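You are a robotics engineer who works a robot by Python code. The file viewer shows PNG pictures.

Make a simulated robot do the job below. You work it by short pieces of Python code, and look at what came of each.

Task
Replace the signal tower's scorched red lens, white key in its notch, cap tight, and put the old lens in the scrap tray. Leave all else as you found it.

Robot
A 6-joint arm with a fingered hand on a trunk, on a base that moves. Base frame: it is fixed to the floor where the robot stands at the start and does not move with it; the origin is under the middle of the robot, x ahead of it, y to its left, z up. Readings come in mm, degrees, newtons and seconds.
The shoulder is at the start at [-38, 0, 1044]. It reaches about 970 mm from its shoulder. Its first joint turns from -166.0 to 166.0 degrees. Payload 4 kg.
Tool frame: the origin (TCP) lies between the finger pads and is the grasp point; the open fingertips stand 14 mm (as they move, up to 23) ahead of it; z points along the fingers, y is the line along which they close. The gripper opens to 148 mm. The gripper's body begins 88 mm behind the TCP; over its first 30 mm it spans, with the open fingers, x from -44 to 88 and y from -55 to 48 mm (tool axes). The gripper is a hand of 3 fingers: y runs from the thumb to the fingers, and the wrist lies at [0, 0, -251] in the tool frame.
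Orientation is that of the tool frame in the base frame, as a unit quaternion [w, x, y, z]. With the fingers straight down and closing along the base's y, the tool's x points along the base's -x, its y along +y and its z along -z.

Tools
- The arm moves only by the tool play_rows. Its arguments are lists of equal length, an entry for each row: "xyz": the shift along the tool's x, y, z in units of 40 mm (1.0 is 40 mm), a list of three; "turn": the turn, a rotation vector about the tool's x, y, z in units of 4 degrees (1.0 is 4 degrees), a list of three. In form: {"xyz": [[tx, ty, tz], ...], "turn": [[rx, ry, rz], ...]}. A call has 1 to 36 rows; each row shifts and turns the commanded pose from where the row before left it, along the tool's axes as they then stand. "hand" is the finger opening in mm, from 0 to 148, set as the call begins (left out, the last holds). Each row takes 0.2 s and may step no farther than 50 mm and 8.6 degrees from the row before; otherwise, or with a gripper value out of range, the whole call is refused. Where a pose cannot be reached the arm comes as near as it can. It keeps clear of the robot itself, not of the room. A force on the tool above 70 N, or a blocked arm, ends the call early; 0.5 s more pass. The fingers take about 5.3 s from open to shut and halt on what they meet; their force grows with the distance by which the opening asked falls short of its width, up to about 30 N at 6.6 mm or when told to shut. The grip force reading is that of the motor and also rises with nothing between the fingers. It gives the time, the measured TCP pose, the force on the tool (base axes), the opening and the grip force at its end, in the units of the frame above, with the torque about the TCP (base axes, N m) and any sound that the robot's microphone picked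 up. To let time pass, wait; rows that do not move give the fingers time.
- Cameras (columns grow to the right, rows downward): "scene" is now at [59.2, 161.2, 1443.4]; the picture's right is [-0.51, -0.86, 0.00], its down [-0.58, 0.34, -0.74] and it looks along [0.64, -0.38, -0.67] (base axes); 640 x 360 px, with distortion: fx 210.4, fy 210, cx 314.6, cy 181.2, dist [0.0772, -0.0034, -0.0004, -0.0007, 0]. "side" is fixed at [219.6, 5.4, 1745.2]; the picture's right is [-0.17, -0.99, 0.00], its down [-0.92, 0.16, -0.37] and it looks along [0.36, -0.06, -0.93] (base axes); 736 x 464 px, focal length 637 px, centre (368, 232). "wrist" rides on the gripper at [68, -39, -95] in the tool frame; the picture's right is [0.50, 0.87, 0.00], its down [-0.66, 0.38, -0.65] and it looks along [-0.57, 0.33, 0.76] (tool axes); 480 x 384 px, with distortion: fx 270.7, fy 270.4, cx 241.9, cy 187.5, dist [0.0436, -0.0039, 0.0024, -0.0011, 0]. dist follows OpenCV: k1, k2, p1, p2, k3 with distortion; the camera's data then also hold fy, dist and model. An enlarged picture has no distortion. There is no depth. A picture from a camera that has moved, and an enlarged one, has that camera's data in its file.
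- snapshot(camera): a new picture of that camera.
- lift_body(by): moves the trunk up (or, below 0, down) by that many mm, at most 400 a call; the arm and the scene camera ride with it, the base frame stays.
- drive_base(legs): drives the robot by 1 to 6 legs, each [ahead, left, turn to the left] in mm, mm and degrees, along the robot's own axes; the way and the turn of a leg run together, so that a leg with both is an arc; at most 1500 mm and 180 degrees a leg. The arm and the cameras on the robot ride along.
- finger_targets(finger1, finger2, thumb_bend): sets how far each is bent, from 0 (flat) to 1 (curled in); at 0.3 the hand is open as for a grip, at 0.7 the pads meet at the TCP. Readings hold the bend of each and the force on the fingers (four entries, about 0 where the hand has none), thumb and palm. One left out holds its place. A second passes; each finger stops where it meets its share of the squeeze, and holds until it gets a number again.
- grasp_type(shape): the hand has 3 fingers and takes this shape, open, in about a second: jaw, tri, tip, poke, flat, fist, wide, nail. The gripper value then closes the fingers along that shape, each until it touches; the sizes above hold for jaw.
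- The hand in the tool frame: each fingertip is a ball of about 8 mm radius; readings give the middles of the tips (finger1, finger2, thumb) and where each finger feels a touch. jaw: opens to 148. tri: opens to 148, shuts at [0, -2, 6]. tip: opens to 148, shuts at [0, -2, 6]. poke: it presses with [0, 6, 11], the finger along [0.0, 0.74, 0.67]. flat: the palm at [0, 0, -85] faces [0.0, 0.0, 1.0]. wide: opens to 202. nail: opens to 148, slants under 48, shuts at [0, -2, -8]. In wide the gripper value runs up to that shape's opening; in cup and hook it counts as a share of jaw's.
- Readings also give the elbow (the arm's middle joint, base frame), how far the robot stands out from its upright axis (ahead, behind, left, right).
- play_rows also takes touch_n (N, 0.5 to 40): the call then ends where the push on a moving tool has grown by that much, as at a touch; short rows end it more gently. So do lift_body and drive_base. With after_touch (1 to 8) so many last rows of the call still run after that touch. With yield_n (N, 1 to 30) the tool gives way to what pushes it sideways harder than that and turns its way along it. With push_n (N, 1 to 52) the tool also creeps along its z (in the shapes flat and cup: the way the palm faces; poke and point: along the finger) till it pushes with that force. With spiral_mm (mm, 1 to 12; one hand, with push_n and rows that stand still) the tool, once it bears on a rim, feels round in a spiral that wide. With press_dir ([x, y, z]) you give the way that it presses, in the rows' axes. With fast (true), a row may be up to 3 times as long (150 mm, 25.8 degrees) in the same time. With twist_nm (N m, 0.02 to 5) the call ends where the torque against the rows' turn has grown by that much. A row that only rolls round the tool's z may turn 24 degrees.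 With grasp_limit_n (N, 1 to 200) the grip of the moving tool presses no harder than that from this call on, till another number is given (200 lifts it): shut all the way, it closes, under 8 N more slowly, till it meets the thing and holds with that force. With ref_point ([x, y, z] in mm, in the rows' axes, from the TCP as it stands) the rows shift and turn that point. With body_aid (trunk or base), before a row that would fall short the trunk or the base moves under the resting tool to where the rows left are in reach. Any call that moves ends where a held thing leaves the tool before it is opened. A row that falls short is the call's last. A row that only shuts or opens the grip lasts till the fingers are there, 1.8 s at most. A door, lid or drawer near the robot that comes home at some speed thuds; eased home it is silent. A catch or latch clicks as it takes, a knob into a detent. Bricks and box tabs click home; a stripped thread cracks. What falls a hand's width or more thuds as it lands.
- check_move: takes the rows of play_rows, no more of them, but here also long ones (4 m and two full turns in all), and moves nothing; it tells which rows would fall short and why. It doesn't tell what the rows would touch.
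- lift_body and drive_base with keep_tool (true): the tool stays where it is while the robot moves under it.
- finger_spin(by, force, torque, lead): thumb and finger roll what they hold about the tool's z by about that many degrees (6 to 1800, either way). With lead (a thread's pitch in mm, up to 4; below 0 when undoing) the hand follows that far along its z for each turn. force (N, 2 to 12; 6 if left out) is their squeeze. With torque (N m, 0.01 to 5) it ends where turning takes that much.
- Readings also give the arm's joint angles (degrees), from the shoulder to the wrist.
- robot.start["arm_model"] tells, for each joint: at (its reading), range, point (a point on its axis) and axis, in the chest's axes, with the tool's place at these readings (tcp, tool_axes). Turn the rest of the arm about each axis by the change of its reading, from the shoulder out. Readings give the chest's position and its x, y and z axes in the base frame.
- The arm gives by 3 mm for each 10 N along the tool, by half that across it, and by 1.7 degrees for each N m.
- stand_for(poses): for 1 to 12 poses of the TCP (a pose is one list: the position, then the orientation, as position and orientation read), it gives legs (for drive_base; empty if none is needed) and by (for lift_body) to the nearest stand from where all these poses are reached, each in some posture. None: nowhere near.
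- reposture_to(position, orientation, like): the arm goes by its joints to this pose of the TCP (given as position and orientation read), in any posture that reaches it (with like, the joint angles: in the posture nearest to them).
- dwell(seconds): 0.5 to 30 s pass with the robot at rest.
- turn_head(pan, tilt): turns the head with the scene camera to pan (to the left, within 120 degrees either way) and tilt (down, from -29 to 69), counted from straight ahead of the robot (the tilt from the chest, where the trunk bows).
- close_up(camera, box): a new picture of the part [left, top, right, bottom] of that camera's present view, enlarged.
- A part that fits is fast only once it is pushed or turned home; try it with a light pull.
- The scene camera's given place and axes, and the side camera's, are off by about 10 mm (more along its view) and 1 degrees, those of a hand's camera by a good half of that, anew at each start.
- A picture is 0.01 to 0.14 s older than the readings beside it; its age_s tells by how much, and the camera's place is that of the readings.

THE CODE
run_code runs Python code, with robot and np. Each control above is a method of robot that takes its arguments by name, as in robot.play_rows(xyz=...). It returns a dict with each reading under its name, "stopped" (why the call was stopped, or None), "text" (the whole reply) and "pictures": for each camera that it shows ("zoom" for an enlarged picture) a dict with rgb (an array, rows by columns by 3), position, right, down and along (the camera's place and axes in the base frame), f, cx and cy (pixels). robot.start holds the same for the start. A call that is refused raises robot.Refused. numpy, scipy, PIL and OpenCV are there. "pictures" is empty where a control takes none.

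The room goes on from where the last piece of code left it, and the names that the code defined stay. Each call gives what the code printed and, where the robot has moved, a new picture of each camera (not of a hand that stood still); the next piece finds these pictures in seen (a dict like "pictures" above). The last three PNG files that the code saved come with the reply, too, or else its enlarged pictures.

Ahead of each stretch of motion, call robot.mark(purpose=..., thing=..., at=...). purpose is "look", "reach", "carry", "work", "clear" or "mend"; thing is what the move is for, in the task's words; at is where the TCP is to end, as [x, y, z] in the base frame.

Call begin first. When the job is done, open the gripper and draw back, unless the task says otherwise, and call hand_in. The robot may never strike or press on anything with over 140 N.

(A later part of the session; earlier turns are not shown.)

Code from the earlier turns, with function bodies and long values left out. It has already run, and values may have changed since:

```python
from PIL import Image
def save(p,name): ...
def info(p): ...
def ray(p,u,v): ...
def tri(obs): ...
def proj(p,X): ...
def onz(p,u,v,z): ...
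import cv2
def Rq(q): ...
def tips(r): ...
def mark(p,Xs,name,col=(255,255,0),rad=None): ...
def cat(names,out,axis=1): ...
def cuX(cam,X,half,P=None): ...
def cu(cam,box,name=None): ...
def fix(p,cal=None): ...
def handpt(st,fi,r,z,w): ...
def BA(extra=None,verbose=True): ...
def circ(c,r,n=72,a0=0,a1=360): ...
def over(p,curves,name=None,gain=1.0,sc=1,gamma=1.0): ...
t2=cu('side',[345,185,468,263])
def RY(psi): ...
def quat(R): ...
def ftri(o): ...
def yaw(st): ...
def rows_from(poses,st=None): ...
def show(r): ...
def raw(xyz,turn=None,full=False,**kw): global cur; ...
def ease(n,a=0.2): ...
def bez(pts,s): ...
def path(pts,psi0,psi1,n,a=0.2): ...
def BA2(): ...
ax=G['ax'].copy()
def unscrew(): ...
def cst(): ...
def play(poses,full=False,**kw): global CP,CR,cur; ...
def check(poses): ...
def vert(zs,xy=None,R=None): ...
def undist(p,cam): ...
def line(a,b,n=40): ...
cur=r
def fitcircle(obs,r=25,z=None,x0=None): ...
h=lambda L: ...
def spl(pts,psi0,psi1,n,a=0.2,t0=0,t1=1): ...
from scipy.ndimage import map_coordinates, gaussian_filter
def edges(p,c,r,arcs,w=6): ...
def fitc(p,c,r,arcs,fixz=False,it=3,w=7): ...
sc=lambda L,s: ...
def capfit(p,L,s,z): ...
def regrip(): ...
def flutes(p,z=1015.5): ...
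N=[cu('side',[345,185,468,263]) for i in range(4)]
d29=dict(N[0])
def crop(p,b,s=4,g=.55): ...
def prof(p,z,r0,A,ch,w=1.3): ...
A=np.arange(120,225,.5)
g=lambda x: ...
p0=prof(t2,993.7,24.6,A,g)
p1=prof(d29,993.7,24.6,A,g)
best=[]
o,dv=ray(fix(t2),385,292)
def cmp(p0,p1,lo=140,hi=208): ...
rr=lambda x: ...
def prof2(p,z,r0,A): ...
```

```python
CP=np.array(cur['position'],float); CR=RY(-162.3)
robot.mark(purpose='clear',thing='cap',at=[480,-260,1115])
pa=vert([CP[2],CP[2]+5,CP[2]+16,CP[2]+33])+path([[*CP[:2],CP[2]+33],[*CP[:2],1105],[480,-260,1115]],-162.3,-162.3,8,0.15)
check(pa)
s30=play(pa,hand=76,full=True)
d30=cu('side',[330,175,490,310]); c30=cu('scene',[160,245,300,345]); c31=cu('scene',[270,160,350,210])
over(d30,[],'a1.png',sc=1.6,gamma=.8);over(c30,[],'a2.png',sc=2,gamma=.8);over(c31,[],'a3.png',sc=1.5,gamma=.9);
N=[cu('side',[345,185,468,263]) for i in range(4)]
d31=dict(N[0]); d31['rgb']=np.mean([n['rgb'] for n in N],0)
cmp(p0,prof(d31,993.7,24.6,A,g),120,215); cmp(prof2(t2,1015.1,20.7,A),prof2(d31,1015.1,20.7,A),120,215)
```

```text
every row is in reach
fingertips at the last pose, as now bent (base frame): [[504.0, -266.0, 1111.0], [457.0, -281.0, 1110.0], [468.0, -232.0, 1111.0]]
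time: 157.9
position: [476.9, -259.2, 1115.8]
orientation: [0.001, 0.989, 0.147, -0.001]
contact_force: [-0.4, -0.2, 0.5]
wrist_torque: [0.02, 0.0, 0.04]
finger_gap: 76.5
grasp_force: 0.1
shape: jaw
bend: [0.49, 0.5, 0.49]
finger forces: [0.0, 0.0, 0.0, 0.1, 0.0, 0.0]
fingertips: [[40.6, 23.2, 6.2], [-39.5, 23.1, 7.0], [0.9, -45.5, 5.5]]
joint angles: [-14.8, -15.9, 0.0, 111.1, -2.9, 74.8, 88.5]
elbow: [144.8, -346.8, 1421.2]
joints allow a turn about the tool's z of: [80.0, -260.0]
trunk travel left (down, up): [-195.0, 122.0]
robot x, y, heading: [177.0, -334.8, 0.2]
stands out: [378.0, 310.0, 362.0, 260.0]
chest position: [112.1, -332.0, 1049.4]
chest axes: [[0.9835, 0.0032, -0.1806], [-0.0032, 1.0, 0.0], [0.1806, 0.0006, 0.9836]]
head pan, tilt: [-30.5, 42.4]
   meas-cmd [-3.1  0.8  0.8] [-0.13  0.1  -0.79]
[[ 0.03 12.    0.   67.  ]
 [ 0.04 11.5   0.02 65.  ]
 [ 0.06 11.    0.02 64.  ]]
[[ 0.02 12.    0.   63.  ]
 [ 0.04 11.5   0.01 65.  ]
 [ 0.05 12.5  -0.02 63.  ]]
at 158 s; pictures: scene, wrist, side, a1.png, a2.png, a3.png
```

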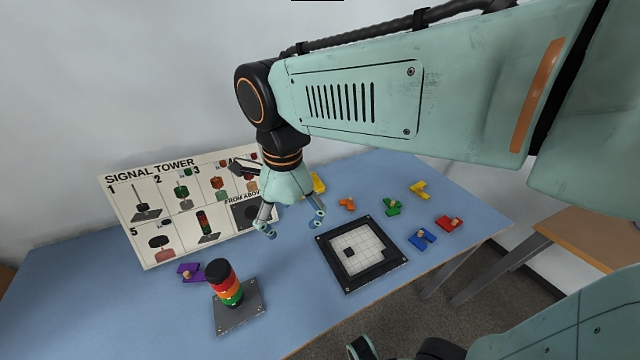

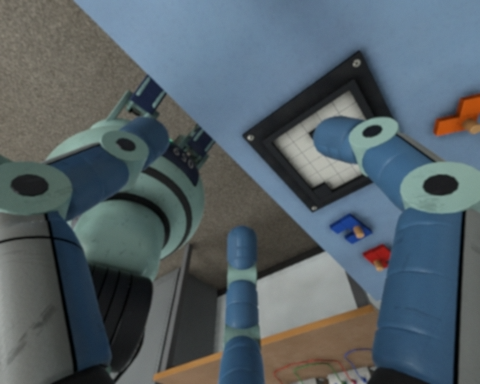

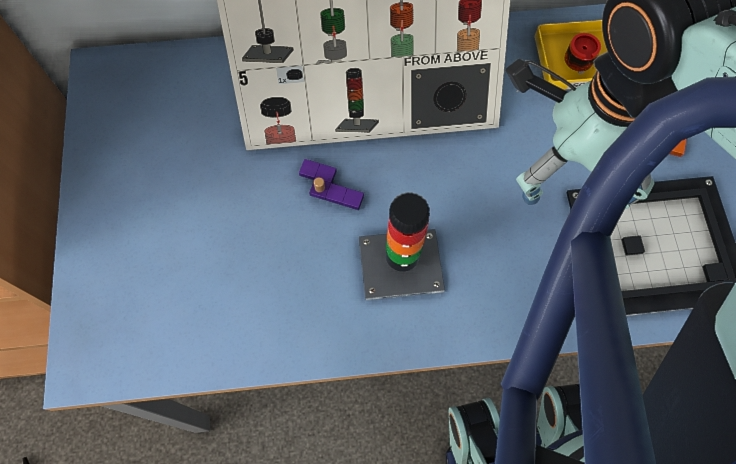

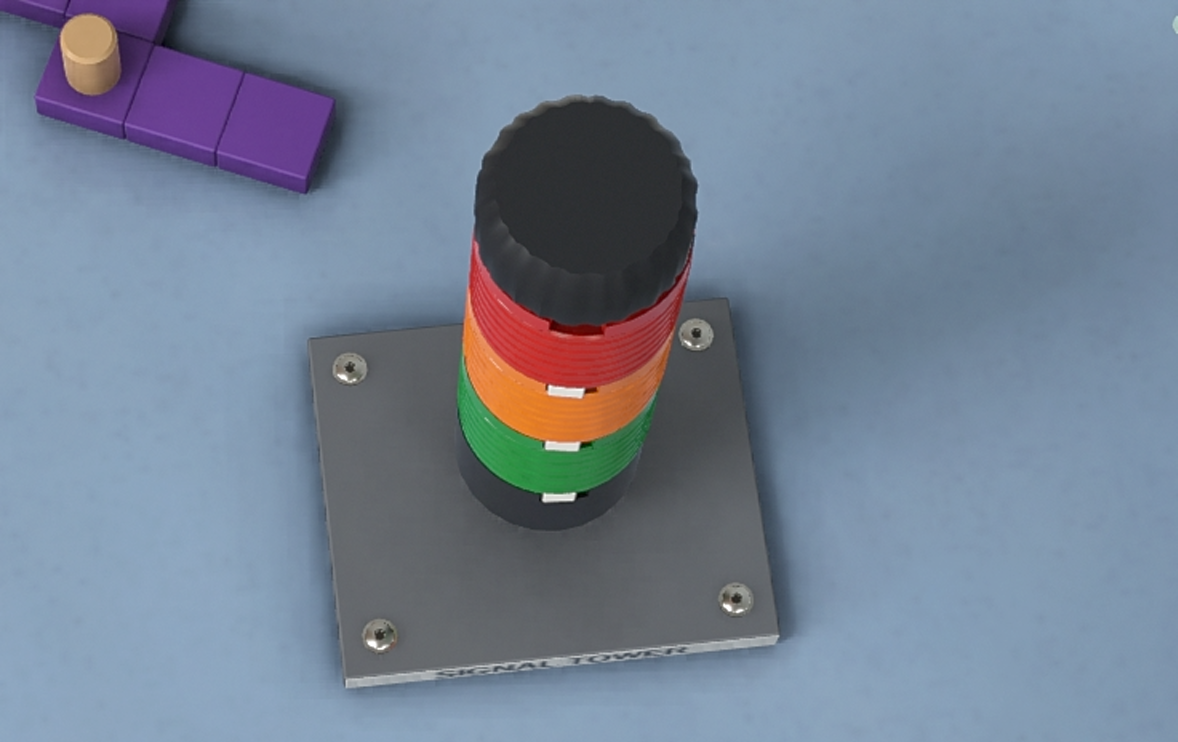

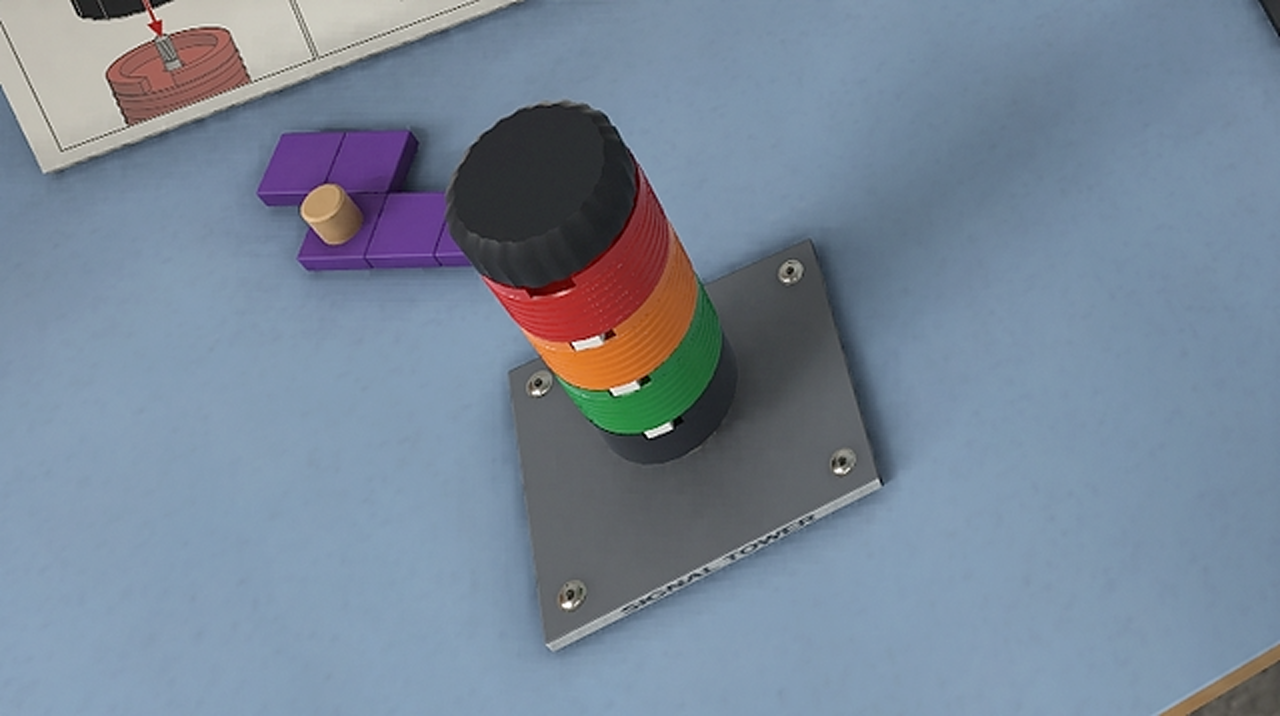

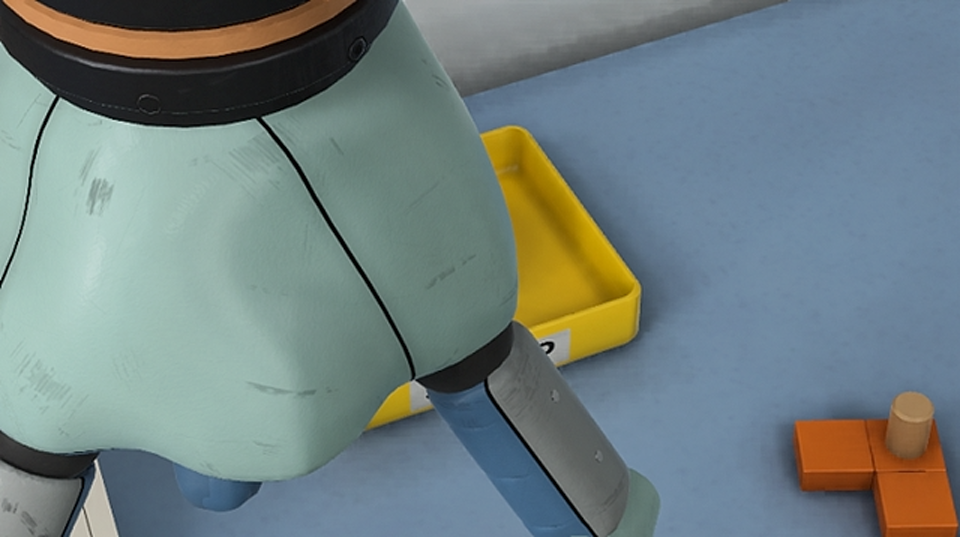

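Request:
hand_in()

```text
Handed in.
```

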